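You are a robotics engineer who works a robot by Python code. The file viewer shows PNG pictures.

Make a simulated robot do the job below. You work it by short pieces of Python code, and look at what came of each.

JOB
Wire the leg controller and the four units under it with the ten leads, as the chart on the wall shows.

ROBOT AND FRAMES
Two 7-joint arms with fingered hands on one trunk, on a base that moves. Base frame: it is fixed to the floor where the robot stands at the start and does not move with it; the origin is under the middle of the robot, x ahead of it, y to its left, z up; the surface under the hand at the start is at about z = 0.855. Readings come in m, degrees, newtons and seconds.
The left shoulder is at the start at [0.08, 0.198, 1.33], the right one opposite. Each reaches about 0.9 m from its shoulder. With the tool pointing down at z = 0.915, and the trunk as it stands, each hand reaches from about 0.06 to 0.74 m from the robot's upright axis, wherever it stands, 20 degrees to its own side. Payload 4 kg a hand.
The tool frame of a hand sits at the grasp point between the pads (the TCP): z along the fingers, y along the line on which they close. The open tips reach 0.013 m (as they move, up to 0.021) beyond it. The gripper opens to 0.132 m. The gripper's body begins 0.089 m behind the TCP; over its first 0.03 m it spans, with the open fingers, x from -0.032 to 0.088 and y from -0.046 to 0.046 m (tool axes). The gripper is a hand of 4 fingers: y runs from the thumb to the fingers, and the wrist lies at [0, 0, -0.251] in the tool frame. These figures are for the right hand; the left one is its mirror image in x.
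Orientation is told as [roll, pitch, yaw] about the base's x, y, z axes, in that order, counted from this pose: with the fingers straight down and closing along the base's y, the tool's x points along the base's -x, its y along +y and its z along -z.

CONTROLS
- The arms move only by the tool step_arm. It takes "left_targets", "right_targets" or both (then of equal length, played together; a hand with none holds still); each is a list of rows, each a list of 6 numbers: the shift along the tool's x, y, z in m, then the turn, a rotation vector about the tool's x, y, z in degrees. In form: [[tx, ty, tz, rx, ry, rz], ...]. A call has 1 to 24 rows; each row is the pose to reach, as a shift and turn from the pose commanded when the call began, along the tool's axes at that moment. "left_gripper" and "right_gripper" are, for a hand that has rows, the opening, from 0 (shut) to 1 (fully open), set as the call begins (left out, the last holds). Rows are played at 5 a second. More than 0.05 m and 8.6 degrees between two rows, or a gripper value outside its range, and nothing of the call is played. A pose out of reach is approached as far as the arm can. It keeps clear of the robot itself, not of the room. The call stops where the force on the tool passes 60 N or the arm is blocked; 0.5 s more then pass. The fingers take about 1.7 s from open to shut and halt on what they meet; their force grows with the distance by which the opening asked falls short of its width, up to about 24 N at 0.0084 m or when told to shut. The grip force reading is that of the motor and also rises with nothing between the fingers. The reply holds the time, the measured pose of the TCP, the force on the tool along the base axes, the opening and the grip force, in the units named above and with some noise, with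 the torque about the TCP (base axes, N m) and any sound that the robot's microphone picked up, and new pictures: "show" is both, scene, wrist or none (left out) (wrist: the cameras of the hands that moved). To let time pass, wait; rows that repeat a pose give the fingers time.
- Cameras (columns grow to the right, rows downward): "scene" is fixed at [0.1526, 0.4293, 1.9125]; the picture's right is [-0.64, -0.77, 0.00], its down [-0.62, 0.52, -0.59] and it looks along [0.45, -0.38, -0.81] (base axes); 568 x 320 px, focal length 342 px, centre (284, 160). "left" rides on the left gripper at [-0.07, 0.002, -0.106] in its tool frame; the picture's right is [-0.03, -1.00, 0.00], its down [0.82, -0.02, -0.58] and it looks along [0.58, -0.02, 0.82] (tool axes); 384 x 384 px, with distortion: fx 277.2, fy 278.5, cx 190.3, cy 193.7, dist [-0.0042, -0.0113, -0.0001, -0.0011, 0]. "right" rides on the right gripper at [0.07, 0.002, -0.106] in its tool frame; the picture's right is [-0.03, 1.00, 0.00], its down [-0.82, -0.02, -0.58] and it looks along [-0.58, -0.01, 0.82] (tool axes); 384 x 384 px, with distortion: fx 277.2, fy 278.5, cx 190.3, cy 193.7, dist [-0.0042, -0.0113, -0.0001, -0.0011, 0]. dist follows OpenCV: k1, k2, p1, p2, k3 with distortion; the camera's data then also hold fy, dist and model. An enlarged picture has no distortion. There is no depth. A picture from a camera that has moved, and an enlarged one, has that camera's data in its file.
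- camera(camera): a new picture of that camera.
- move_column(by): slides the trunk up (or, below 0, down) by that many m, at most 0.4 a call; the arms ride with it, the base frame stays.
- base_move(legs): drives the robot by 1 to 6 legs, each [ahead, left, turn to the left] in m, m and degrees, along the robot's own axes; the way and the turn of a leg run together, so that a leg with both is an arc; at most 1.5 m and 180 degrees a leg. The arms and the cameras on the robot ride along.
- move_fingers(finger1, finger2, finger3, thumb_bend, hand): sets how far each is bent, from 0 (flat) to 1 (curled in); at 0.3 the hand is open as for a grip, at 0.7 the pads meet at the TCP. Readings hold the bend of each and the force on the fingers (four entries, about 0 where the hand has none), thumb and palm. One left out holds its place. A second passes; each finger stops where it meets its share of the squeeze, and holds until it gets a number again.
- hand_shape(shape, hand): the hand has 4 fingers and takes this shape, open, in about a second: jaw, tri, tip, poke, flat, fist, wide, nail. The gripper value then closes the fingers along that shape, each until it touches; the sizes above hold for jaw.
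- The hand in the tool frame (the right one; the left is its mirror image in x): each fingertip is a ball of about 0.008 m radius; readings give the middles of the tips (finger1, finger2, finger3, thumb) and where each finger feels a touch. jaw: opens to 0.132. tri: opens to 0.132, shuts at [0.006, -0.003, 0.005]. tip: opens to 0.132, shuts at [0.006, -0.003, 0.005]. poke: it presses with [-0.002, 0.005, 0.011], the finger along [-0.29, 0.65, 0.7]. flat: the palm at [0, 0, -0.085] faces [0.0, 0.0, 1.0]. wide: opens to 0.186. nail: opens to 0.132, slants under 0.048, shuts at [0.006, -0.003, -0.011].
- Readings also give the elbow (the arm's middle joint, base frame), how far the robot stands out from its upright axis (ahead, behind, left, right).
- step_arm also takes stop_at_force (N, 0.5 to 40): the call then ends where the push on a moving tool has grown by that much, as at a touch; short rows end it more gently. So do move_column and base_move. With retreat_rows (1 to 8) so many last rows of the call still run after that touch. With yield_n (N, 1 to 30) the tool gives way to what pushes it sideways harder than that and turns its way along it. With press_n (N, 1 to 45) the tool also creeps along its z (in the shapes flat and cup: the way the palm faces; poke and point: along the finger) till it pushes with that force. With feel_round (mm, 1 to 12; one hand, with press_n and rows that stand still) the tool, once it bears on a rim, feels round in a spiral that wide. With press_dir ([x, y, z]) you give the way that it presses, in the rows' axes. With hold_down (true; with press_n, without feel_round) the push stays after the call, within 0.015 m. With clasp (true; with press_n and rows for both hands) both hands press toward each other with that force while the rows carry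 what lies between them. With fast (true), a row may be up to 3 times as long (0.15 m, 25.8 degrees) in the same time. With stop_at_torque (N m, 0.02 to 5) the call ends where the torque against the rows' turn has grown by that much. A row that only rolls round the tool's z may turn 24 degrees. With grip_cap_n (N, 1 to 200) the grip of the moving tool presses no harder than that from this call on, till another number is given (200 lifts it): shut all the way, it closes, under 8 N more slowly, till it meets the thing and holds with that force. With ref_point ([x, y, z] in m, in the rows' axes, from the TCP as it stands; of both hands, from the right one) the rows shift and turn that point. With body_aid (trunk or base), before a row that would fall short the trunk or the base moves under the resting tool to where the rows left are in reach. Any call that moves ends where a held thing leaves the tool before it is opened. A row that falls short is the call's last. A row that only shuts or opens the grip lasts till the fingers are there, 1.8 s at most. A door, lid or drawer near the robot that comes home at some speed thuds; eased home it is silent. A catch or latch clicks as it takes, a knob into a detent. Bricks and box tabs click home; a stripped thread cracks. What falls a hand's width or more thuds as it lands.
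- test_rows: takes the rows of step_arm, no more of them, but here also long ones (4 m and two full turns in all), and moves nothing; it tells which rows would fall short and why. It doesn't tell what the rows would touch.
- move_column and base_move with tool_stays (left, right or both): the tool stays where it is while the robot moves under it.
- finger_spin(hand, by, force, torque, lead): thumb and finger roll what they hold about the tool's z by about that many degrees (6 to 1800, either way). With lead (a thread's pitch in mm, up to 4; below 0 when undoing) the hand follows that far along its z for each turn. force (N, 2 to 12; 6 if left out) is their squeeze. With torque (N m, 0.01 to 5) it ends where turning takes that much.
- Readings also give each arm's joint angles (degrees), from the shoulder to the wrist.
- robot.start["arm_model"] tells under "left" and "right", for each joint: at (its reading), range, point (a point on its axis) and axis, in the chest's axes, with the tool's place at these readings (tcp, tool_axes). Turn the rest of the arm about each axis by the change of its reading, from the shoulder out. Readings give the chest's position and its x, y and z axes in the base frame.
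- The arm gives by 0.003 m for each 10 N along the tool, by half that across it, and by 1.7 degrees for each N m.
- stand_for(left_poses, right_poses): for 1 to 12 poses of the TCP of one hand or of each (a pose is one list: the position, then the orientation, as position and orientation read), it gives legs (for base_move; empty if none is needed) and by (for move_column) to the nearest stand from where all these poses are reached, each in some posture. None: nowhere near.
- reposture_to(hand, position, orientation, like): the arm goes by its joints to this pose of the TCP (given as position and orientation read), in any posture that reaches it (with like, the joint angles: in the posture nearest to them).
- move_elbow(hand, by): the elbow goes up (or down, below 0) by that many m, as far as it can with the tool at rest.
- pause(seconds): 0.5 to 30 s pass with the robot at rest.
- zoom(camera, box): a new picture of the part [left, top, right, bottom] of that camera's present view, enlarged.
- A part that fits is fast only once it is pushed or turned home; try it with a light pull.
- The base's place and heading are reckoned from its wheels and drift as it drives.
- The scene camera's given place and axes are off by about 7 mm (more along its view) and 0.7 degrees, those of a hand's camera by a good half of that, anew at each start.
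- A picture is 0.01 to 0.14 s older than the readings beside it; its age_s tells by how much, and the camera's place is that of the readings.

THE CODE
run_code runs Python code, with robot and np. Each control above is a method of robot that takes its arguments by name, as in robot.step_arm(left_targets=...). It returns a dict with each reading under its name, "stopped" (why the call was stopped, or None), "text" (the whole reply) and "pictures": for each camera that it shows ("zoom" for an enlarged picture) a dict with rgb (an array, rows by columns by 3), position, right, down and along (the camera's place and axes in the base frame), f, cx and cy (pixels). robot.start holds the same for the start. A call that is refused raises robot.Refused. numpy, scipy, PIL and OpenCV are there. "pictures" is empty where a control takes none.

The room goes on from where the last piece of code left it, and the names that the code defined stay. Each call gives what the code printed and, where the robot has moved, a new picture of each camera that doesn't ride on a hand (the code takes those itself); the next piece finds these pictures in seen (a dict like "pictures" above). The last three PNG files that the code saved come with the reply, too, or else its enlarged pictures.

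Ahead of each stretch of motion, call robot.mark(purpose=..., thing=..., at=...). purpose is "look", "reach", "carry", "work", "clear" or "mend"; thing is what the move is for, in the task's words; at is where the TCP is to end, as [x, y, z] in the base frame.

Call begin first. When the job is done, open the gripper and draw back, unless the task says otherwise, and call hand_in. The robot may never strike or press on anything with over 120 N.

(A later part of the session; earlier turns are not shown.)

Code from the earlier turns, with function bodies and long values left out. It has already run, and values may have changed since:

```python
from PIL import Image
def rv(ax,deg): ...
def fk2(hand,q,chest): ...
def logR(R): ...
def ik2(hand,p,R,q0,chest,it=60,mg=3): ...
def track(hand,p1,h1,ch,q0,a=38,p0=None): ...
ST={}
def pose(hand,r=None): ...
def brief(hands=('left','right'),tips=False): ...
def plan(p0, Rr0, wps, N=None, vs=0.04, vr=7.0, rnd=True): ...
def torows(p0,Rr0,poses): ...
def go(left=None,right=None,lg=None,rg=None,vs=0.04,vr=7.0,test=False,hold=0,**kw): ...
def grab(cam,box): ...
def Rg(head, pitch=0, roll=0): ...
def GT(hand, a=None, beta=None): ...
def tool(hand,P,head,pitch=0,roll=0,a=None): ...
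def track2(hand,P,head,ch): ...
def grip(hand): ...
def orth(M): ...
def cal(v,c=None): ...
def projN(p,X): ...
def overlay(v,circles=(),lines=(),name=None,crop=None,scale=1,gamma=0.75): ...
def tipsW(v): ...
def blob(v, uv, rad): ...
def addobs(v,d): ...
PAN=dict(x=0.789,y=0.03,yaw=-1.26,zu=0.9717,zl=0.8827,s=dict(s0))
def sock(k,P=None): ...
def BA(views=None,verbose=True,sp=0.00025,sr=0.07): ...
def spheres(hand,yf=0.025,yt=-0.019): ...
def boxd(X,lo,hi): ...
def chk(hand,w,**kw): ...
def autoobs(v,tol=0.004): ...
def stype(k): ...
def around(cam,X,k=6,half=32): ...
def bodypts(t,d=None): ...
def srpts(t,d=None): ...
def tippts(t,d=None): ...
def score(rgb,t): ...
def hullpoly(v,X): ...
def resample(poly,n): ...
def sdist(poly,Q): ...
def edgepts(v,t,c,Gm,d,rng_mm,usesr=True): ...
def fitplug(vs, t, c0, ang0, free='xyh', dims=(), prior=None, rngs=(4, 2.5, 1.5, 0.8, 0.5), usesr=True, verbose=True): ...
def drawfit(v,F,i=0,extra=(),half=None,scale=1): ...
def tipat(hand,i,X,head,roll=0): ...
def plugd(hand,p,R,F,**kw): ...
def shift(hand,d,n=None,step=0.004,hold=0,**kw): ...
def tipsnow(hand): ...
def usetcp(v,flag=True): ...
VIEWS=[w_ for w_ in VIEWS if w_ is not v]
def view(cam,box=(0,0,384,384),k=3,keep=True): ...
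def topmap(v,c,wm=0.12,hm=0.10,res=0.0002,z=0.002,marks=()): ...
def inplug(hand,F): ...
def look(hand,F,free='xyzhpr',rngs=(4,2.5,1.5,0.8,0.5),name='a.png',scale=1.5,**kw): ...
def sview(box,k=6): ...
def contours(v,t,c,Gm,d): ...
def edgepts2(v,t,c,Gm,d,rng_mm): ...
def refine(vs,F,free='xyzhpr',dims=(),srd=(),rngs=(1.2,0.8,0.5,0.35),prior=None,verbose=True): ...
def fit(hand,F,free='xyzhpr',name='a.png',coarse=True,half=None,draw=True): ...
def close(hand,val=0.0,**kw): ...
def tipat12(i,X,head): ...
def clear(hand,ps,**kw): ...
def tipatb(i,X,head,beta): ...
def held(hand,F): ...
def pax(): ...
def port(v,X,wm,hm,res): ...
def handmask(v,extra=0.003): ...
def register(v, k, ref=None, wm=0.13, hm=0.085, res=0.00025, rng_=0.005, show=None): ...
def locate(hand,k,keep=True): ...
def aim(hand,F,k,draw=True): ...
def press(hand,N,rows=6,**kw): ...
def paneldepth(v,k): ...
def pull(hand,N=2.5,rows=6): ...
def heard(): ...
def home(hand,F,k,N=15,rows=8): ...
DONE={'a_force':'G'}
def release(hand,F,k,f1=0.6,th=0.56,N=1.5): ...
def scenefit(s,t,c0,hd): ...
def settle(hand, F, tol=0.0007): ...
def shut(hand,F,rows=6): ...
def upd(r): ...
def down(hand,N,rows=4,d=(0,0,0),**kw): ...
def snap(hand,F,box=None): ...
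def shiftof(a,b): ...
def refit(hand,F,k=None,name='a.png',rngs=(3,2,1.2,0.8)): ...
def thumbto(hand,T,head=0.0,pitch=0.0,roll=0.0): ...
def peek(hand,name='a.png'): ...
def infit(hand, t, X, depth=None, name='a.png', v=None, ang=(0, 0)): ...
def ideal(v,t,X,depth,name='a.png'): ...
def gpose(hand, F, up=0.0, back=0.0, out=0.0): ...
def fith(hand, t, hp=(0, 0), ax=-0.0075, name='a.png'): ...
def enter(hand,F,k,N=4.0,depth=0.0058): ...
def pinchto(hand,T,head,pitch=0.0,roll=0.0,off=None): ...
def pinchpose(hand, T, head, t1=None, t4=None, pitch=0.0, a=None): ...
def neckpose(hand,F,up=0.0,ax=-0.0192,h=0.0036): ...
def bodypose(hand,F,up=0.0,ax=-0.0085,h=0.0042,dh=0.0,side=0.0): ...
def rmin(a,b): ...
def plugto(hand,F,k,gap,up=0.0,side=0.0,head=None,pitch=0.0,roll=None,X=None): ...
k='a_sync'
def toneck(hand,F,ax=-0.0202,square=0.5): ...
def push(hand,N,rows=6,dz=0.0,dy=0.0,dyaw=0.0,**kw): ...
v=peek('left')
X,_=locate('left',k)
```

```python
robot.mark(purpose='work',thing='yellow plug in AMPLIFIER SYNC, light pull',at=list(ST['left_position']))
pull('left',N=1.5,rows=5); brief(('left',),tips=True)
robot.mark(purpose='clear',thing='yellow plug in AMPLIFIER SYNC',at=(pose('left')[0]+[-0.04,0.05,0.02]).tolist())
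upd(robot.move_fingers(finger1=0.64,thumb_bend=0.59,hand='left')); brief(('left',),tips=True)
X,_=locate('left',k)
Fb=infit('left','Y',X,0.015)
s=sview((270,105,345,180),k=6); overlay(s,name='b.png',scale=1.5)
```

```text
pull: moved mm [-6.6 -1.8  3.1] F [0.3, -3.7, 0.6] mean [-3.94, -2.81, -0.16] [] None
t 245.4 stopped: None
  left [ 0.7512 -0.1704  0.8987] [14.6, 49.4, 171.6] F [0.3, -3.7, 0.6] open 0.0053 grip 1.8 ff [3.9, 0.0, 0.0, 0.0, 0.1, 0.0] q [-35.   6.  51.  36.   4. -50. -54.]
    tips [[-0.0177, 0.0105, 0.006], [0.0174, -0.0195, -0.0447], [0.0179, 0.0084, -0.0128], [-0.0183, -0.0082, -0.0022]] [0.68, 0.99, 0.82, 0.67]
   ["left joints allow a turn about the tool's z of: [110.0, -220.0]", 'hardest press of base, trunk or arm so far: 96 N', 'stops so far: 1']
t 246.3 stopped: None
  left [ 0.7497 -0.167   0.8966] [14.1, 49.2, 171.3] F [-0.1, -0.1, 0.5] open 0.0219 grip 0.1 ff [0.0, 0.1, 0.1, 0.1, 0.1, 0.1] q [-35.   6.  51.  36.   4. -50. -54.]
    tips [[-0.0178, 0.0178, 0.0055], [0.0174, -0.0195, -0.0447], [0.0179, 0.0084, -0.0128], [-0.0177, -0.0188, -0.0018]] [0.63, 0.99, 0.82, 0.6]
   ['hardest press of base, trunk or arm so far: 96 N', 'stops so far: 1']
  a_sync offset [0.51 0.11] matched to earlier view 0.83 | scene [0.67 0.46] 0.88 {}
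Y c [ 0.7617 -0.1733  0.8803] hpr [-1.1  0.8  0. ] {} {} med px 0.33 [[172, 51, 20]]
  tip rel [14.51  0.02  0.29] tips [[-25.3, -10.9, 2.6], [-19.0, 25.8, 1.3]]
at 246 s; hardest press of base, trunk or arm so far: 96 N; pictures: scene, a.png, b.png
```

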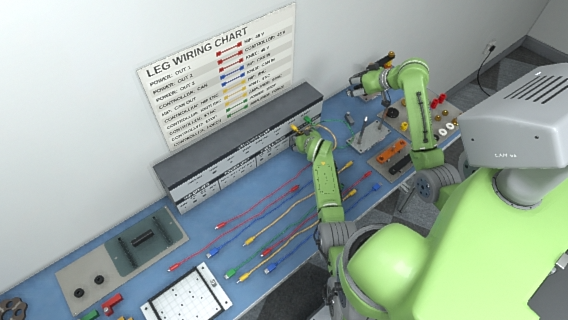

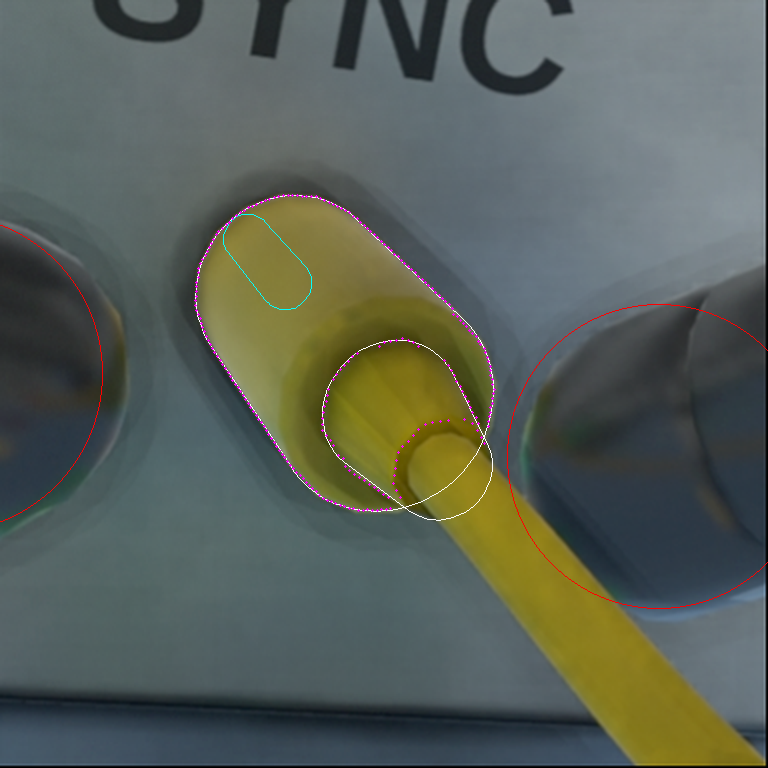

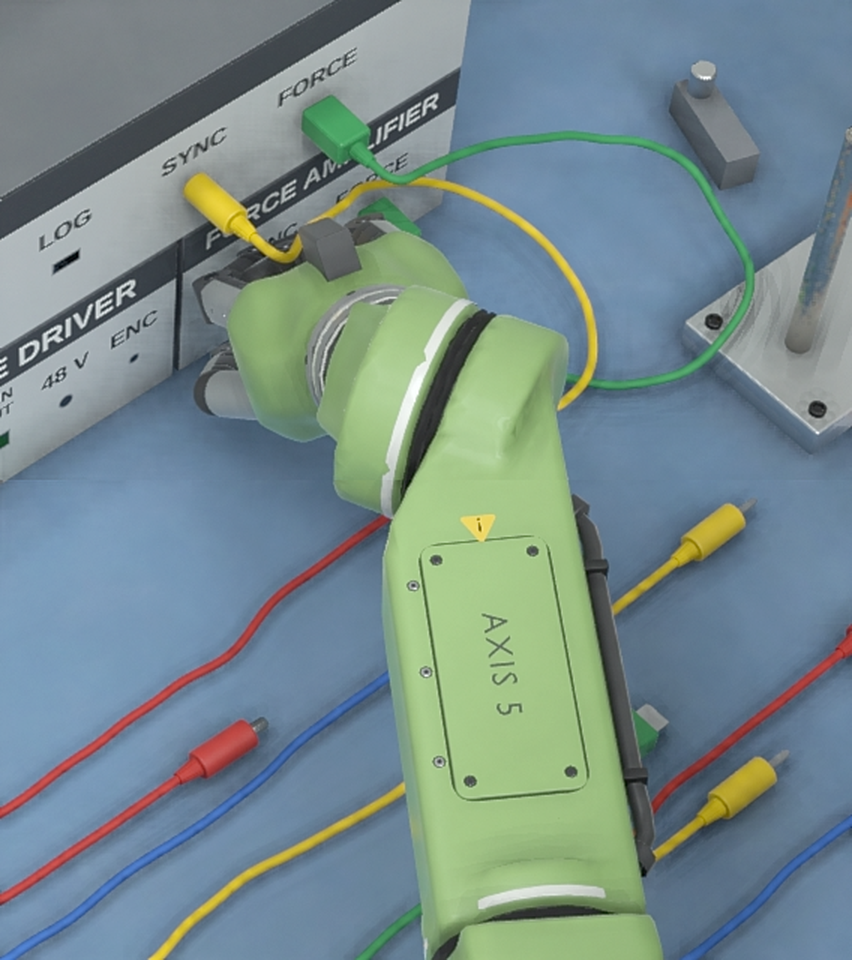

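```python
DONE['a_sync']='Y'
for v_ in VIEWS[-14:]: print(v_['cam'],v_['t'],v_['tips'][[0,3]].tolist())
s=sview((190,190,260,250),k=6)
FL=scenefit(s,'R',(0.6586,0.2707),80.4)
OFF={'left':np.array([-0.0183,0,0.005]),'right':np.array([0.0183,0,0.005])}
def hover(hand,F,up=0.0,ax=-0.0085,h=0.0042,dh=0.0,side=0.0):
    hd=F['ang'][0]; return pinchto(hand,F['c']+Rg(hd)@[ax,side,h+up],hd+dh,off=OFF[hand])
P,hd,pt,rl=grip('left')
w1=[tool('left',P+[-0.018,0.004,0.010],hd,pt,rl),tool('left',(0.69,-0.09,0.915),0)]
w2=[tool('left',(0.675,0.08,0.925),35),hover('left',FL,0.025)]
chk('left',w1+w2); go(left=w1+w2,test=True)
go(left=w1,vs=0.025); brief(('left',))
robot.mark(purpose='reach',thing='red plug for HIP 48 V',at=hover('left',FL)[0].tolist())
go(left=w2,lg=0.25,vs=0.035,vr=6,hold=1); brief(('left',),tips=True)
FL=fit('left',FL,free='xyzh')
S2=sview((200,60,400,260),k=4)
Image.fromarray(topmap(S2,(0.62,-0.05),wm=0.70,hm=0.40,res=0.0005,z=0.0065)).save('b.png')
```

```text
left 44.5 [[-0.0174, 0.0235, 0.006], [-0.0178, -0.0196, -0.0008]]
right 44.5 [[0.0182, 0.0253, 0.0049], [0.0186, -0.0157, -0.0022]]
right 46.4 [[0.0182, 0.0253, 0.0049], [0.0186, -0.0157, -0.0022]]
left 47.8 [[-0.0174, 0.0235, 0.006], [-0.0178, -0.0196, -0.0008]]
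left 51.9 [[-0.0181, 0.0228, 0.0045], [-0.0176, -0.0187, -0.002]]
left 101.6 [[-0.0177, 0.0136, 0.0052], [-0.0193, -0.0127, 0.0051]]
right 101.6 [[0.0182, 0.0127, 0.0041], [0.0184, -0.0134, 0.0047]]
left 110.3 [[-0.0183, 0.015, 0.0051], [-0.0193, -0.0127, 0.0051]]
right 128.5 [[0.0176, 0.0123, 0.0037], [0.0182, -0.0139, 0.007]]
right 170.9 [[0.0179, 0.0141, 0.0065], [0.018, -0.0106, 0.0056]]
R c [0.6573 0.2726 0.8565] head/pitch/roll [82.1  0.   0. ] {} med px 0.27 [170]
left clearance mm {'panel': (15.3, 'f3_0'), 'table': (25.0, 'th_0')}
16 rows: every row is in reach
left fingertips at the last pose, as now bent (base frame): [[0.676, 0.262, 0.886], [0.637, 0.253, 0.945], [0.669, 0.272, 0.925], [0.64, 0.262, 0.89]]
t 248.0 stopped: None
  left [ 0.698  -0.0904  0.9346] [-0.2, 50.3, 179.7] F [-0.4, 0.3, 0.8] open 0.0216 grip 0.0 ff [0.0, 0.0, 0.1, 0.0, 0.0, 0.1] q [-41. -11.  64.  47. -14. -75. -23.]
   ["left joints allow a turn about the tool's z of: [150.0, -190.0]", 'hardest press of base, trunk or arm so far: 96 N', 'stops so far: 1']
t 252.0 stopped: None
  left [0.6574 0.2706 0.9001] [-0.3, 49.8, -98.2] F [-0.2, 0.0, 0.5] open 0.0325 grip 0.1 ff [0.0, 0.0, 0.0, 0.1, 0.0, 0.1] q [ -14.   -1.   60.   34.   -9. -119.   42.]
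    tips [[-0.018, 0.0247, 0.0049], [0.0185, 0.0246, 0.0053], [0.0185, -0.0242, 0.0049], [-0.0178, -0.0249, 0.0045]] [0.6, 0.6, 0.6, 0.6]
   ["left joints allow a turn about the tool's z of: [210.0, -130.0]", 'hardest press of base, trunk or arm so far: 96 N', 'stops so far: 1']
R c [0.6547 0.2728 0.8571] hpr [82.4  0.   0. ] {} {} med px 0.40 [[172, 61, 22]]
  pinch in plug mm [-9.6 -2.8 26. ] plug-in-hand hpr [ 0.3  0.2 -0.2] tips [[-9.8, -27.5, 26.0], [-9.7, 22.1, 26.5]]
at 252 s; hardest press of base, trunk or arm so far: 96 N; pictures: scene, a.png, b.png
```

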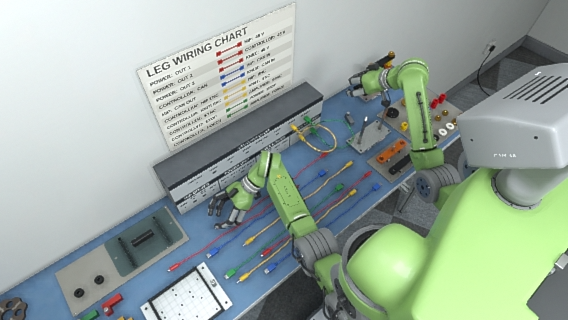

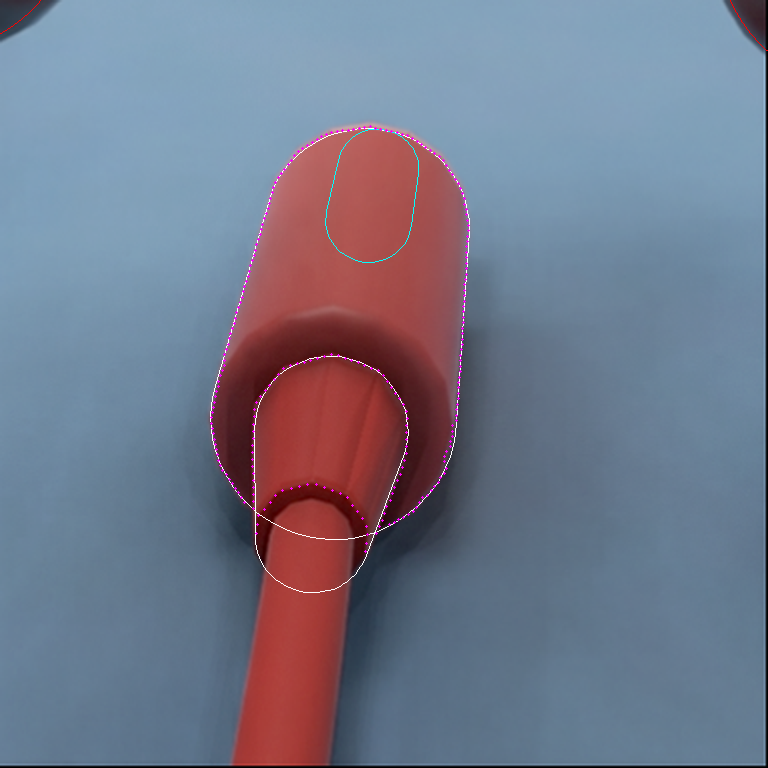

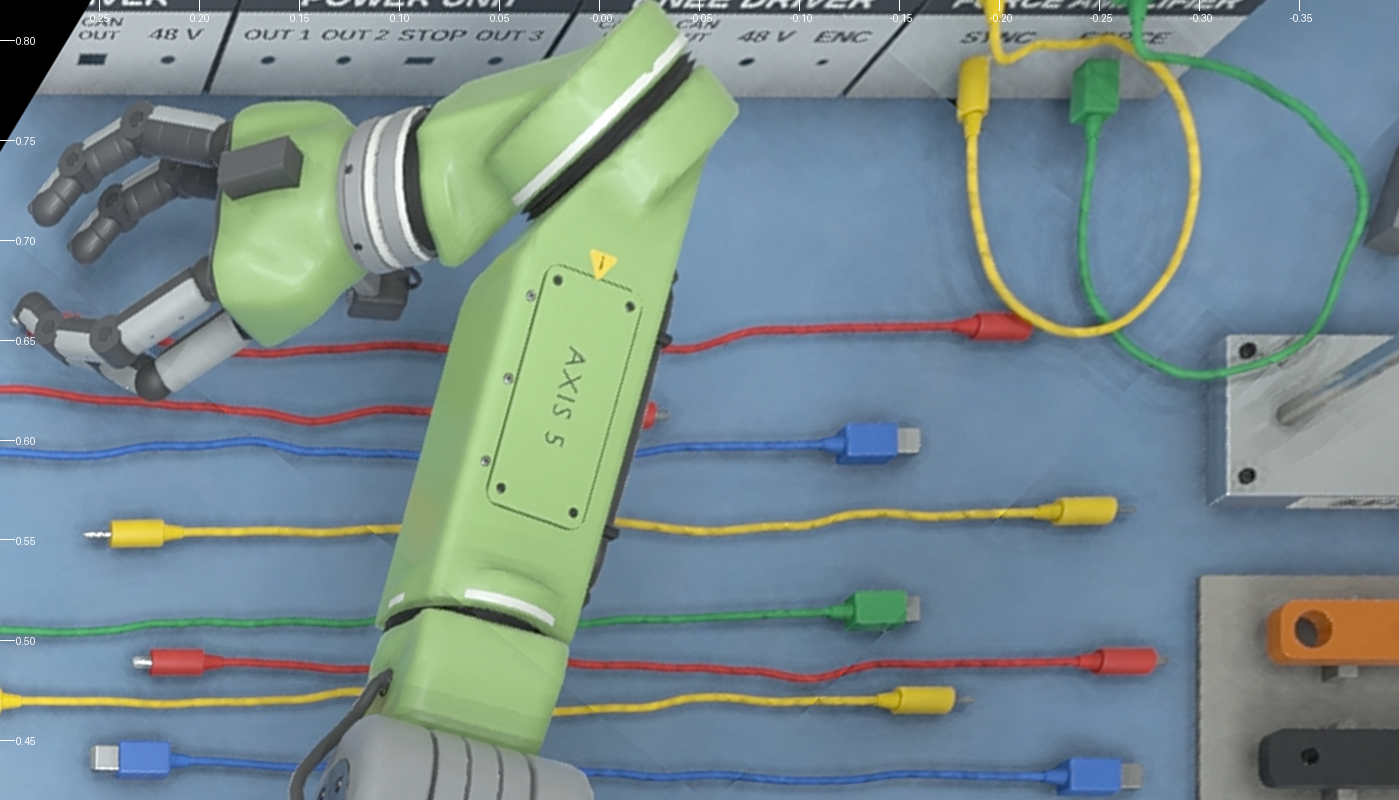

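```python
def ontable(F,w=0.5):
    # slide the fit along the line of sight toward the known height
    C=F['v']['position']; d=F['c']-C; c2=C+d*((0.8567-C[2])/d[2]); F=dict(F); F['c']=w*c2+(1-w)*F['c']; F['c'][2]=0.5*(F['c'][2]+0.8565); return F
FL=ontable(FL)
go(left=[hover('left',FL,0.012),hover('left',FL,h=0.0040)],lg=0.125,vs=0.007,hold=1); brief(('left',),tips=True); print(ST.get('left_touch'))
FL=fit('left',FL,free='xyzh')
```

```text
t 253.4 stopped: None
  left [0.6564 0.2731 0.8775] [0.1, 50.4, -97.4] F [0.3, 0.2, 0.1] open 0.0172 grip 0.1 ff [0.1, 0.0, 0.0, 0.1, 0.0, 0.0] q [ -14.   -0.   57.   33.  -11. -116.   44.]
    tips [[-0.0186, 0.0156, 0.0048], [0.0183, 0.0165, 0.0043], [0.0174, -0.0169, 0.0046], [-0.0173, -0.0163, 0.0048]] [0.65, 0.65, 0.65, 0.65]
   ["left joints allow a turn about the tool's z of: [210.0, -130.0]", 'hardest press of base, trunk or arm so far: 96 N', 'stops so far: 1']
None
R c [0.656  0.2728 0.8563] hpr [82.3  0.   0. ] {} {} med px 0.44 [[174, 59, 19]]
  pinch in plug mm [-7.3 -0.4  4.1] plug-in-hand hpr [-0.2 -0.4  0.1] tips [[-7.8, -16.0, 3.8], [-7.1, 15.9, 4.8]]
at 253 s; hardest press of base, trunk or arm so far: 96 N; pictures: scene, a.png
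```

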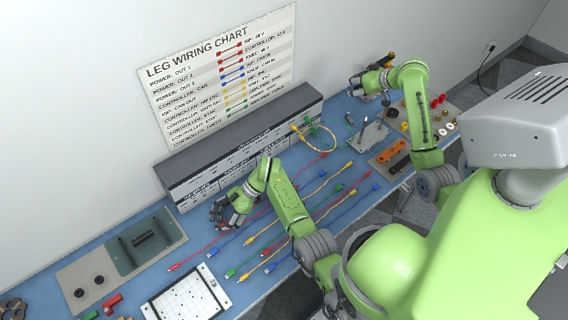

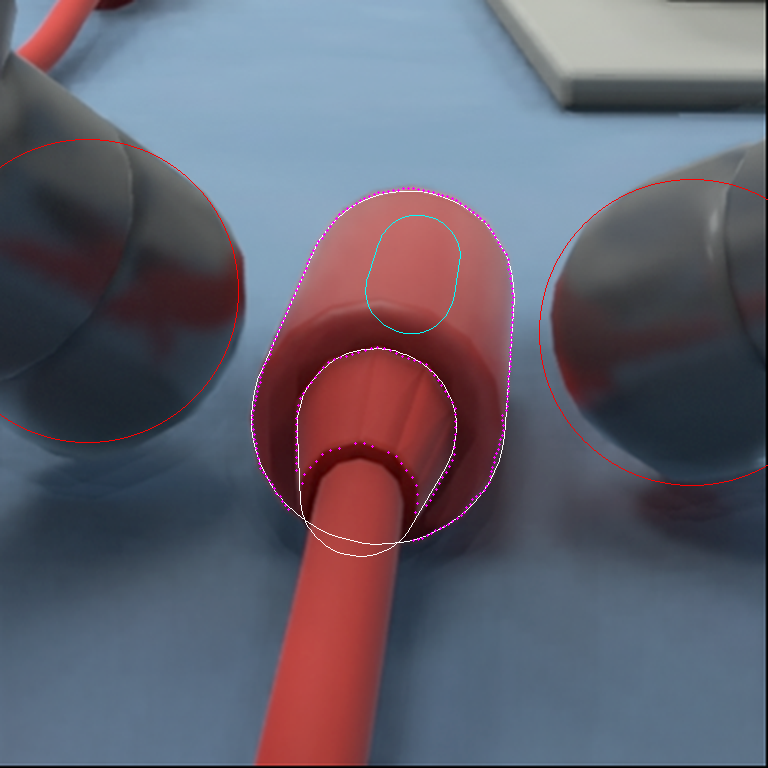

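```python
def closeon(hand,d=(0,0,0),cap=15,rows=5):
    p,R=pose(hand); row=np.r_[R.T@np.array(d),0,0,0].tolist()
    upd(robot.step_arm(**{hand+'_targets':[row]*rows,hand+'_gripper':0.0},grip_cap_n=cap)); brief((hand,),tips=True); print(ST.get(hand+'_touch'))
closeon('left',FL['G']@[-0.001,0,-0.0005],cap=15)
FL=fith('left','R',ax=-0.008)
```

```text
t 254.8 stopped: None
  left [0.655  0.2723 0.8771] [0.1, 50.4, -97.4] F [-0.3, 0.5, 0.3] open 0.0059 grip 8.7 ff [6.2, 0.1, 0.0, 0.1, 6.5, 0.0] q [ -14.    0.   57.   32.  -11. -117.   44.]
    tips [[-0.0185, 0.0124, 0.0039], [0.0178, 0.0061, 0.0048], [0.018, -0.0064, 0.0043], [-0.0179, -0.0118, 0.0055]] [0.68, 0.71, 0.71, 0.67]
   ["left joints allow a turn about the tool's z of: [210.0, -130.0]", 'hardest press of base, trunk or arm so far: 96 N', 'stops so far: 1']
[[-0.0204, 0.0055, 0.0065], None, None, [-0.0201, -0.0056, 0.0058]]
R [0.6555 0.2726 0.8561] n [[133, 57, 21]] px 0.41 plug-in-hand hpr [-0.5  0.1 -0. ] tips [[-9.0, -12.1, 4.3], [-7.6, 12.1, 3.8]]
at 255 s; hardest press of base, trunk or arm so far: 96 N; pictures: scene, a.png
```

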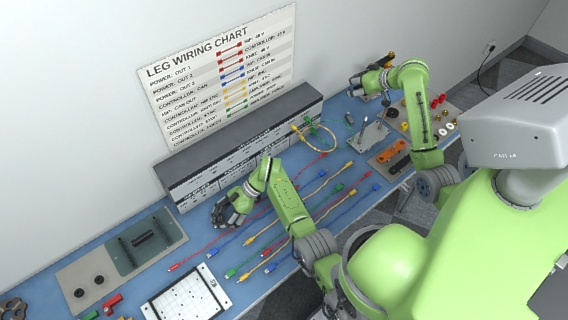

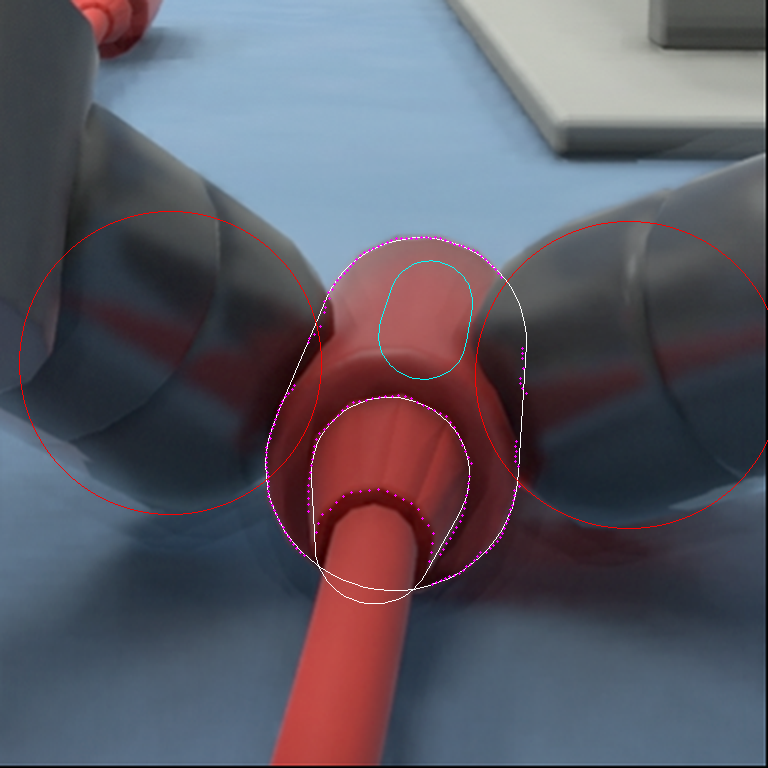

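```python
robot.mark(purpose='carry',thing='red plug to HIP 48 V',at=(pose('left')[0]+[0,0,0.004]).tolist())
p,R=pose('left'); rows=[[0]*6,[0]*6]+[np.r_[R.T@[0,0,z],0,0,0].tolist() for z in(0.002,0.004,0.004)]
upd(robot.step_arm(left_targets=rows,left_gripper=0.0,grip_cap_n=200)); brief(('left',),tips=True); print(ST.get('left_touch'))
FL=fith('left','R',ax=-0.008)
```

```text
t 256.3 stopped: None
  left [0.6552 0.2717 0.8808] [0.1, 50.4, -97.4] F [-0.5, -0.4, 0.6] open 0.0056 grip 20.3 ff [15.8, 0.0, 0.0, 0.0, 15.2, 0.0] q [ -14.   -0.   58.   33.  -11. -117.   44.]
    tips [[-0.0178, 0.0121, 0.0041], [0.0182, 0.0053, 0.0042], [0.0173, -0.0045, 0.0036], [-0.0182, -0.0097, 0.0043]] [0.69, 0.71, 0.72, 0.68]
   ["left joints allow a turn about the tool's z of: [210.0, -130.0]", 'hardest press of base, trunk or arm so far: 96 N', 'stops so far: 1']
[[-0.0205, 0.0051, 0.0048], None, None, [-0.0197, -0.0056, 0.0057]]
R [0.6556 0.2722 0.8592] n [[120, 56, 21]] px 0.43 plug-in-hand hpr [-0.7  0.2 -0. ] tips [[-8.6, -11.9, 5.4], [-8.9, 9.9, 5.0]]
at 256 s; hardest press of base, trunk or arm so far: 96 N; pictures: scene, a.png
```

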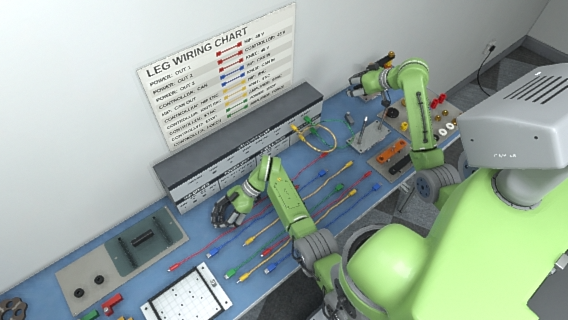

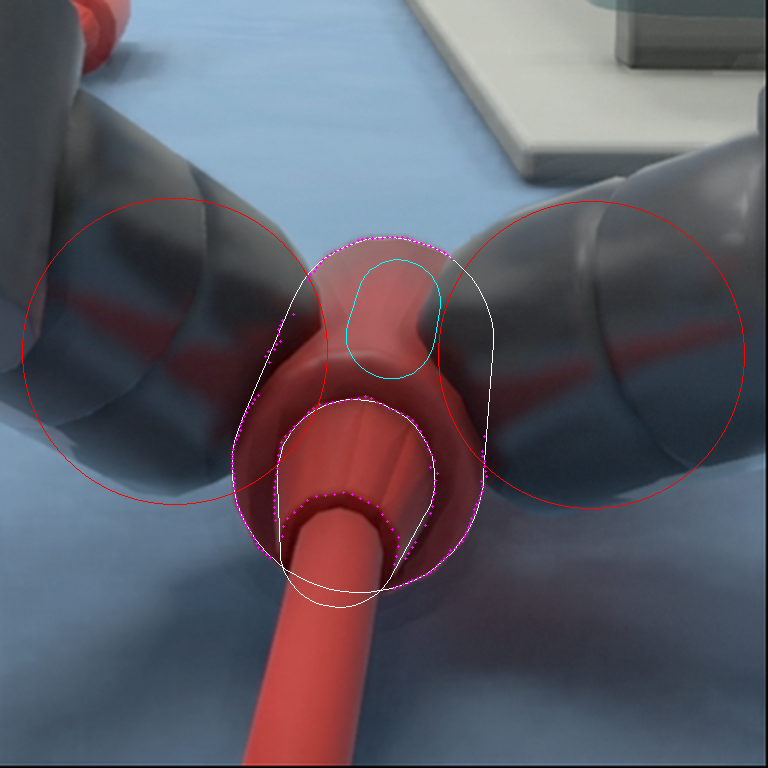

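```python
def hgt(hand,F):
    t=(tipsnow(hand)[[0,3]]-F['c'])@F['G']*1000; a,b=t[0,1:],t[1,1:]; u=(b-a)/np.linalg.norm(b-a)
    return 'h %.2f along %.1f dist %.1f'%(abs(a[0]*u[1]-a[1]*u[0]),t[:,0].mean(),np.linalg.norm(t[0]-t[1]))
bx,im0,m0=snap('left',FL); print(hgt('left',FL))
upd(robot.move_fingers(finger3=0.42,finger2=1.0,hand='left')); brief(('left',),tips=True)
_,im1,m1=snap('left',FL,bx); print(shiftof(m0,m1))
FL=fith('left','R',ax=-0.0085); print(hgt('left',FL))
```

```text
h 5.15 along -8.8 dist 21.8
t 257.6 stopped: None
  left [0.6577 0.2723 0.8858] [0.5, 50.3, -97.2] F [1.0, 0.5, 6.5] open 0.0001 grip 0.0 ff [0.1, 0.0, 0.0, 0.0, 0.0, 0.0] q [ -14.   -0.   58.   33.  -11. -117.   44.]
    tips [[-0.018, 0.0051, 0.0027], [0.0175, -0.019, -0.0152], [0.0175, -0.0409, 0.0076], [-0.0175, -0.0046, 0.0027]] [0.72, 0.86, 0.49, 0.69]
   ['hardest press of base, trunk or arm so far: 96 N', 'stops so far: 1']
(array([  27.87, -105.32], dtype=float32), 0.824)
R [0.6584 0.282  0.8618] n [[35, 9, 9]] px 0.54 plug-in-hand hpr [-6.6 -7.5 -0. ] tips [[-19.2, -8.0, 6.1], [-20.1, 1.7, 6.4]]
h 6.34 along -19.7 dist 9.7
at 258 s; hardest press of base, trunk or arm so far: 96 N; pictures: scene, a.png
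```

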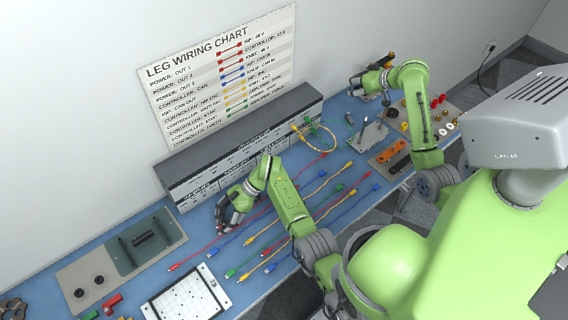

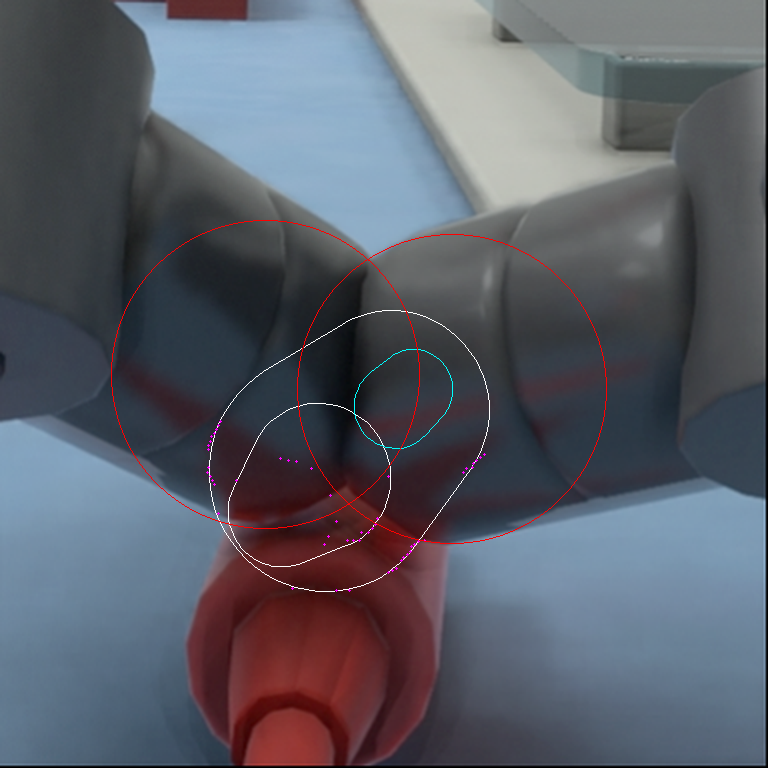

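```python
robot.mark(purpose='mend',thing='red plug for HIP 48 V, new pinch',at=(pose('left')[0]+[0,0,0.0]).tolist())
shift('left',[-0.002,0,0.018],n=2)
upd(robot.hand_shape(shape='nail',hand='left')); brief(('left',),tips=True)
upd(robot.step_arm(left_targets=[[0]*6],left_gripper=0.125)); brief(('left',),tips=True)
F0=dict(t='R',c=np.array([0.6555,0.2726,0.8565]),ang=np.array([82.,0,0]))
FL=fit('left',F0,free='xyzh')
overlay(view('left',k=2,keep=False),name='c.png')
```

```text
t 259.4 stopped: None
  left [0.6538 0.2724 0.8984] [0.1, 50.2, -97.4] F [0.1, 0.6, -0.1] open 0.1218 grip 0.0 ff [0.1, 0.1, 0.1, 0.1, 0.1, 0.0] q [ -14.   -2.   60.   34.  -10. -120.   43.]
    tips [[-0.0178, 0.0676, 0.0075], [0.0186, 0.0678, 0.0072], [0.0179, -0.0729, 0.0044], [-0.0178, -0.0677, 0.007]] [0.34, 0.34, 0.31, 0.33]
   ['hardest press of base, trunk or arm so far: 96 N', 'stops so far: 1']
t 262.5 stopped: None
  left [0.6537 0.2724 0.8984] [0.1, 50.2, -97.4] F [0.3, 0.1, 0.4] open 0.0157 grip 0.0 ff [0.1, 0.0, 0.0, 0.1, 0.0, 0.0] q [ -14.   -2.   60.   34.  -10. -120.   43.]
    tips [[-0.0175, 0.0158, -0.0107], [0.0182, 0.015, -0.0106], [0.0182, -0.0167, -0.0115], [-0.0175, -0.0159, -0.0105]] [0.71, 0.71, 0.71, 0.55]
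   ["left joints allow a turn about the tool's z of: [210.0, -130.0]", 'hardest press of base, trunk or arm so far: 96 N', 'stops so far: 1']
R c [0.6548 0.2721 0.8558] hpr [82.6  0.   0. ] {} {} med px 0.60 [[172, 61, 21]]
  pinch in plug mm [-7.5  1.1 25.6] plug-in-hand hpr [ 0.1 -0.2  0.1] tips [[-19.3, -14.6, 36.0], [-19.1, 17.1, 35.9]]
at 262 s; hardest press of base, trunk or arm so far: 96 N; pictures: scene, a.png, c.png
```

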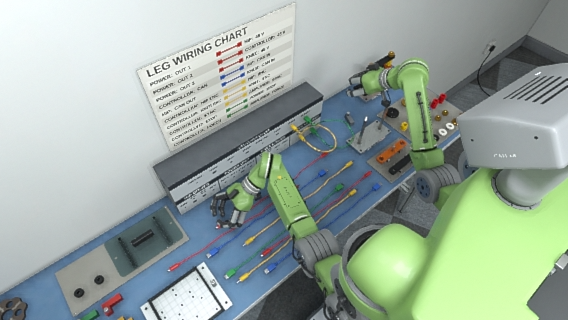

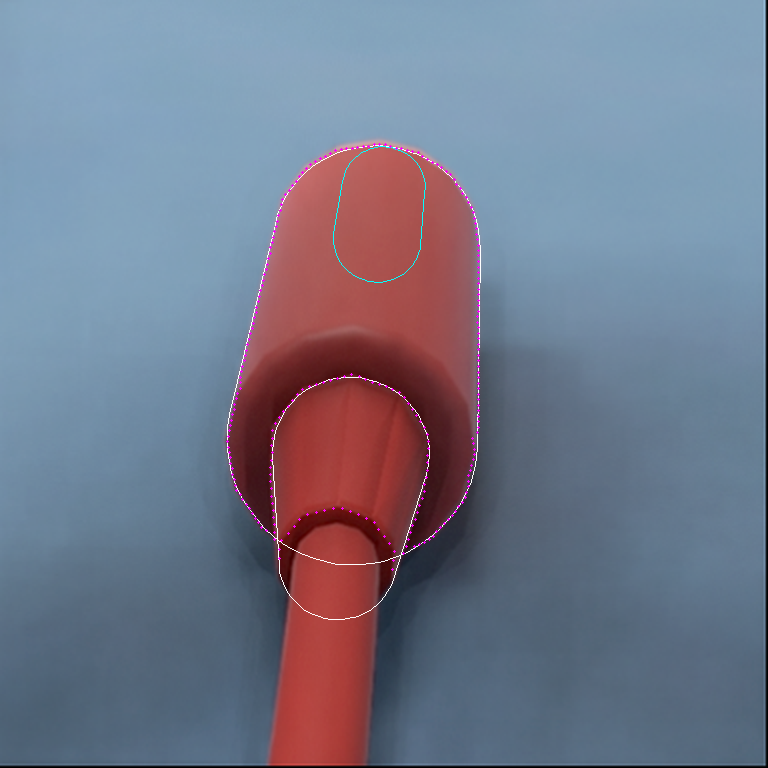

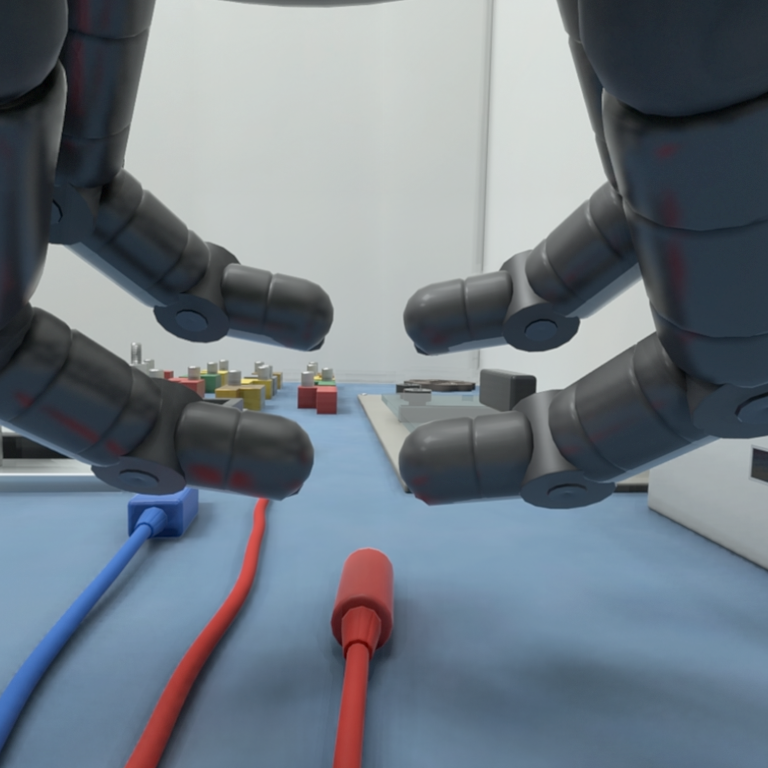

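```python
upd(robot.hand_shape(shape='tip',hand='left'))
TILT=55.0
FL=ontable(FL)
robot.mark(purpose='reach',thing='red plug for HIP 48 V',at=hover('left',FL)[0].tolist())
go(left=[hover('left',FL,0.016,ax=-0.0095)],lg=0.125,vs=0.002,vr=1.0,hold=2); brief(('left',),tips=True)
FL=ontable(fit('left',FL,free='xyzh',draw=False))
go(left=[hover('left',FL,ax=-0.0095,h=0.0036)],vs=0.006,hold=1); brief(('left',),tips=True); print(ST.get('left_touch'))
FL=fit('left',FL,free='xyzh')
```

```text
t 265.3 stopped: None
  left [0.6542 0.2678 0.8952] [0.1, 54.6, -97.2] F [-0.1, 0.0, 0.6] open 0.025 grip 6.1 ff [0.0, 0.1, 0.0, 0.0, 0.0, 0.1] q [ -16.    0.   57.   32.  -14. -120.   46.]
    tips [[-0.0177, 0.0181, 0.0062], [0.0176, 0.0192, 0.006], [0.0176, -0.0188, 0.0061], [-0.0177, -0.0245, 0.0063]] [0.64, 0.63, 0.63, 0.61]
   ["left joints allow a turn about the tool's z of: [220.0, -120.0]", 'hardest press of base, trunk or arm so far: 96 N', 'stops so far: 1']
R c [0.6549 0.2719 0.8567] hpr [82.8  0.   0. ] {} {} med px 0.44 [[170, 59, 21]]
  pinch in plug mm [-10.5   0.1  20.9] plug-in-hand hpr [0.1 0.4 0.1] tips [[-9.4, -18.0, 20.5], [-9.2, 24.6, 20.4]]
t 266.5 stopped: None
  left [0.6535 0.2703 0.8787] [0.4, 55.1, -97.0] F [0.5, 0.7, 0.4] open 0.0165 grip 0.1 ff [0.0, 0.0, 0.0, 0.0, 0.0, 0.0] q [ -16.    1.   55.   31.  -15. -117.   47.]
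    tips [[-0.0187, 0.0155, 0.0057], [0.0179, 0.0156, 0.0055], [0.017, -0.0167, 0.0055], [-0.0176, -0.0167, 0.0062]] [0.65, 0.65, 0.65, 0.65]
   ["left joints allow a turn about the tool's z of: [220.0, -120.0]", 'hardest press of base, trunk or arm so far: 96 N', 'stops so far: 1']
None
R c [0.6545 0.2736 0.8572] hpr [82.6  0.   0. ] {} {} med px 0.42 [[176, 58, 21]]
  pinch in plug mm [-9.6  0.5  3.9] plug-in-hand hpr [-0.1 -0.1  0.2] tips [[-9.4, -15.0, 3.0], [-8.4, 17.2, 3.5]]
at 266 s; hardest press of base, trunk or arm so far: 96 N; pictures: scene, a.png
```

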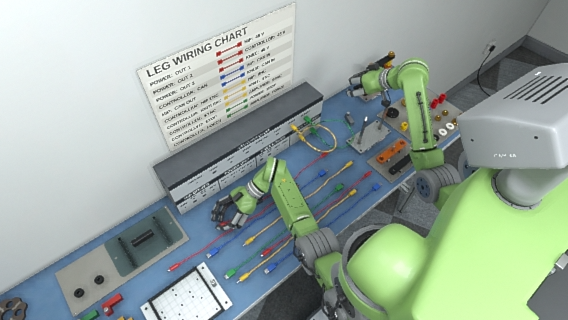

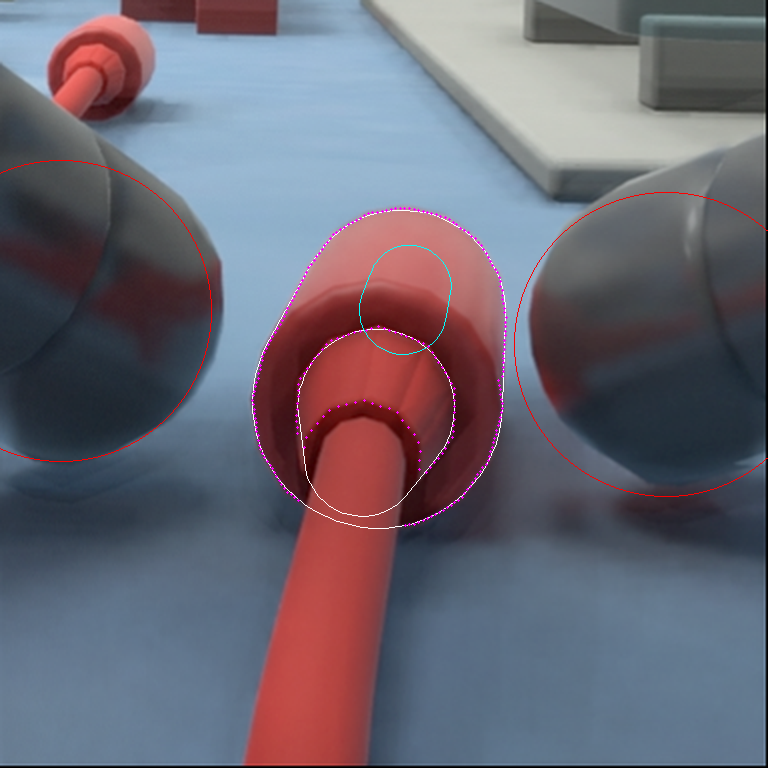

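```python
closeon('left',FL['G']@[-0.0007,-0.0003,0.0],cap=15)
FL=fith('left','R',ax=-0.0095,name=None); print(hgt('left',FL))
robot.mark(purpose='carry',thing='red plug to HIP 48 V',at=(pose('left')[0]+[0,0.1,0.05]).tolist())
shift('left',[0,0.003,0.010],n=2,hold=1); brief(('left',),tips=True)
FL=fith('left','R',ax=-0.0095); print(hgt('left',FL))
```

```text
t 268.2 stopped: None
  left [0.6537 0.268  0.8796] [0.4, 55.1, -97.0] F [0.7, -0.2, 0.1] open 0.0062 grip 8.0 ff [5.5, 0.0, 0.0, 0.1, 5.7, 0.0] q [ -16.    2.   55.   31.  -15. -118.   48.]
    tips [[-0.0183, 0.0122, 0.0034], [0.0186, 0.0045, 0.0036], [0.0184, -0.0059, 0.0046], [-0.0178, -0.0114, 0.0051]] [0.68, 0.71, 0.71, 0.68]
   ["left joints allow a turn about the tool's z of: [220.0, -120.0]", 'hardest press of base, trunk or arm so far: 96 N', 'stops so far: 1']
[[-0.0203, 0.0076, 0.0057], None, None, [-0.0196, -0.0054, 0.0061]]
R [0.6549 0.2707 0.8576] n [[140, 59, 21]] px 0.43 plug-in-hand hpr [-0.6  0.2 -0. ] tips [[-10.4, -11.6, 5.1], [-9.0, 12.1, 4.5]]
h 4.78 along -9.7 dist 23.7
t 269.0 stopped: None
  left [0.6553 0.2717 0.889 ] [0.5, 55.1, -97.0] F [-0.3, 0.0, -0.5] open 0.0047 grip 9.9 ff [7.6, 0.0, 0.1, 0.0, 7.4, 0.1] q [ -16.    0.   56.   32.  -15. -118.   46.]
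    tips [[-0.0179, 0.011, 0.0042], [0.0186, 0.0045, 0.0036], [0.0184, -0.0059, 0.0046], [-0.0176, -0.0099, 0.005]] [0.68, 0.71, 0.71, 0.68]
   ["left joints allow a turn about the tool's z of: [220.0, -120.0]", 'hardest press of base, trunk or arm so far: 96 N', 'stops so far: 1']
R [0.6565 0.2749 0.8665] n [[137, 56, 21]] px 0.42 plug-in-hand hpr [-0.2  0.2 -0. ] tips [[-10.1, -10.4, 5.5], [-9.3, 10.5, 5.3]]
h 5.36 along -9.7 dist 20.9
at 269 s; hardest press of base, trunk or arm so far: 96 N; pictures: scene, a.png
```

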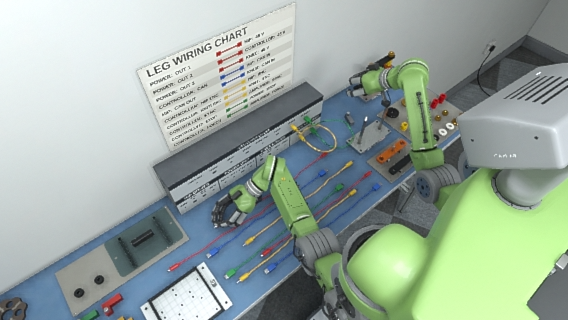

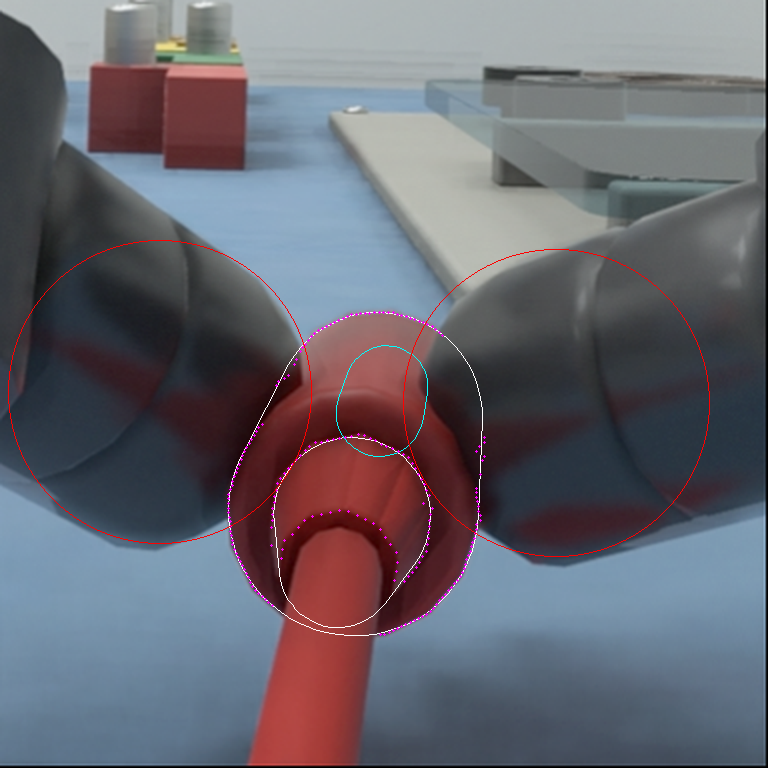

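```python
shift('left',[0,0.006,0.001],n=2,grip_cap_n=7,left_gripper=0.0); brief(('left',),tips=True)
FL=fith('left','R',ax=-0.0095); print(hgt('left',FL))
```

```text
t 269.9 stopped: None
  left [0.6549 0.2776 0.8891] [0.4, 55.1, -97.0] F [0.7, -0.1, -0.4] open 0.0048 grip 5.9 ff [4.4, 0.1, 0.1, 0.1, 4.4, 0.0] q [ -15.    0.   56.   32.  -15. -118.   46.]
    tips [[-0.0175, 0.0124, 0.0045], [0.0186, 0.0051, 0.0048], [0.0181, -0.0063, 0.0046], [-0.0177, -0.0107, 0.0058]] [0.68, 0.71, 0.71, 0.68]
   ["left joints allow a turn about the tool's z of: [220.0, -120.0]", 'hardest press of base, trunk or arm so far: 96 N', 'stops so far: 1']
R [0.6561 0.281  0.8665] n [[139, 58, 21]] px 0.36 plug-in-hand hpr [-0.4  0.3 -0. ] tips [[-9.7, -11.8, 5.8], [-9.0, 11.3, 4.9]]
h 5.31 along -9.4 dist 23.1
at 270 s; hardest press of base, trunk or arm so far: 96 N; pictures: scene, a.png
```

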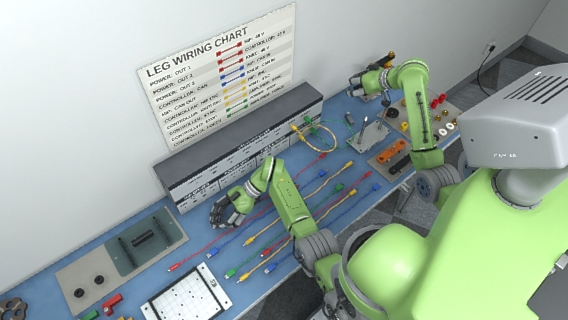

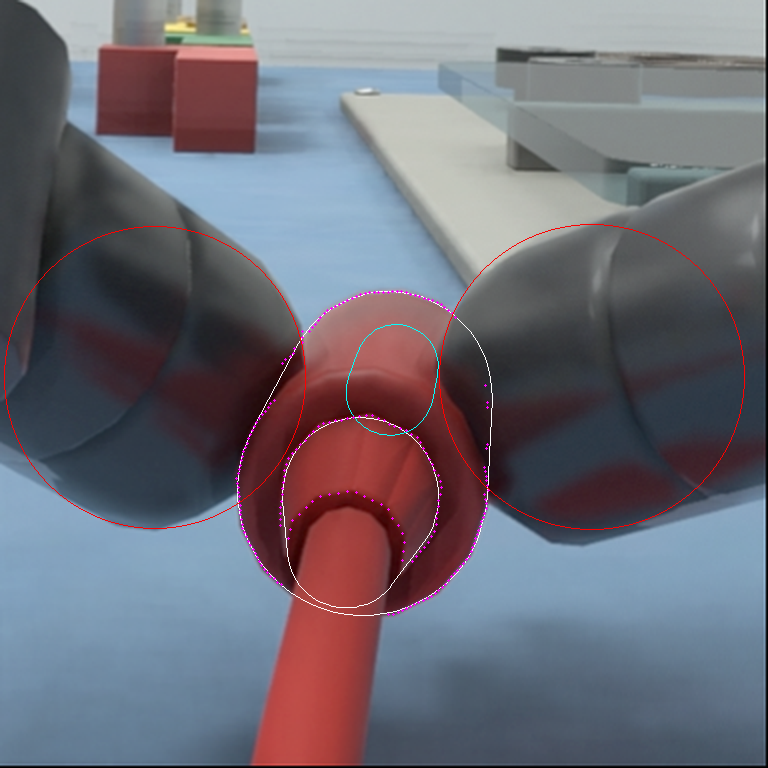

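```python
k='h_48'
w=[tool('left',(0.672,0.30,0.880),45),tool('left',(0.69,0.295,0.884),12),plugto('left',FL,k,0.032,up=-0.007)]
chk('left',w); go(left=w,test=True)
robot.mark(purpose='carry',thing='red plug to HIP 48 V',at=w[-1][0].tolist())
go(left=w,vs=0.02,vr=6,hold=1); brief(('left',),tips=True)
FL=fith('left','R',ax=-0.0095,name=None); print(hgt('left',FL))
FL=aim('left',FL,k)
S2=sview((170,80,370,280),k=4)
Image.fromarray(topmap(S2,(0.62,0.05),wm=0.70,hm=0.40,res=0.0005,z=0.0065)).save('b.png')
```

```text
left clearance mm {'table': (14.0, 'f1_0')}
13 rows: every row is in reach
left fingertips at the last pose, as now bent (base frame): [[0.711, 0.211, 0.879], [0.732, 0.218, 0.908], [0.732, 0.23, 0.908], [0.711, 0.234, 0.879]]
STOPPED stopped in row 8 (left hand): the held thing left the tool; the commanded pose is now the measured one
t 272.1 stopped: stopped in row 8 (left hand): the held thing left the tool; the commanded pose is now the measured one
  left [0.6752 0.302  0.8975] [-0.9, 54.7, -133.3] F [0.6, -0.8, -0.5] open 0.0 grip 5.7 ff [0.0, 0.1, 0.0, 0.1, 0.1, 0.0] q [ -7. -29.  68.  56. -26. -77.  -5.]
    tips [[-0.0179, 0.0072, 0.0043], [0.018, 0.007, 0.0055], [0.0185, -0.0062, 0.0071], [-0.0183, -0.0056, 0.0052]] [0.7, 0.7, 0.7, 0.7]
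   ["left joints allow a turn about the tool's z of: [170.0, -180.0]", 'hardest press of base, trunk or arm so far: 96 N', 'stops so far: 1', 'stopped in row 8 (left hand): the held thing left the tool; the commanded pose is now the measured one']
R [0.6743 0.3057 0.8785] n [[25, 3, 0]] px 0.20 plug-in-hand hpr [-19.6  -2.6   0.1] tips [[-5.1, -12.6, 1.6], [-8.9, -0.4, 0.6]]
h 0.56 along -7.0 dist 12.8
R c [0.6756 0.3043 0.8796] hpr [13.8  4.6  0.5] {} {} med px 0.28 [[23, 1, 0]]
  pinch in plug mm [-6.3 -5.5  0.9] plug-in-hand hpr [-33.6   5.2   0.3] tips [[-2.7, -11.7, 1.0], [-9.4, -0.8, 0.8]]
register: edge
Traceback (most recent call last):
  File "code170", line 7, in <module>
    FL=aim('left',FL,k)
  File "code70", line 18, in aim
    F=fit(hand,held(hand,F),coarse=False,draw=False); X,v=locate(hand,k); d=DIM[F['t']]
                                                          ~~~~~~^^^^^^^^
  File "code70", line 13, in locate
    d,c_=register(v,k); d=d-BIAS; how='matched to scene %.2f'%c_
                          ~^~~~~
TypeError: unsupported operand type(s) for -: 'NoneType' and 'float'
at 272 s; hardest press of base, trunk or arm so far: 96 N; pictures: scene, 1375_zoom.png, 1376_zoom.png, 1377_zoom.png
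```

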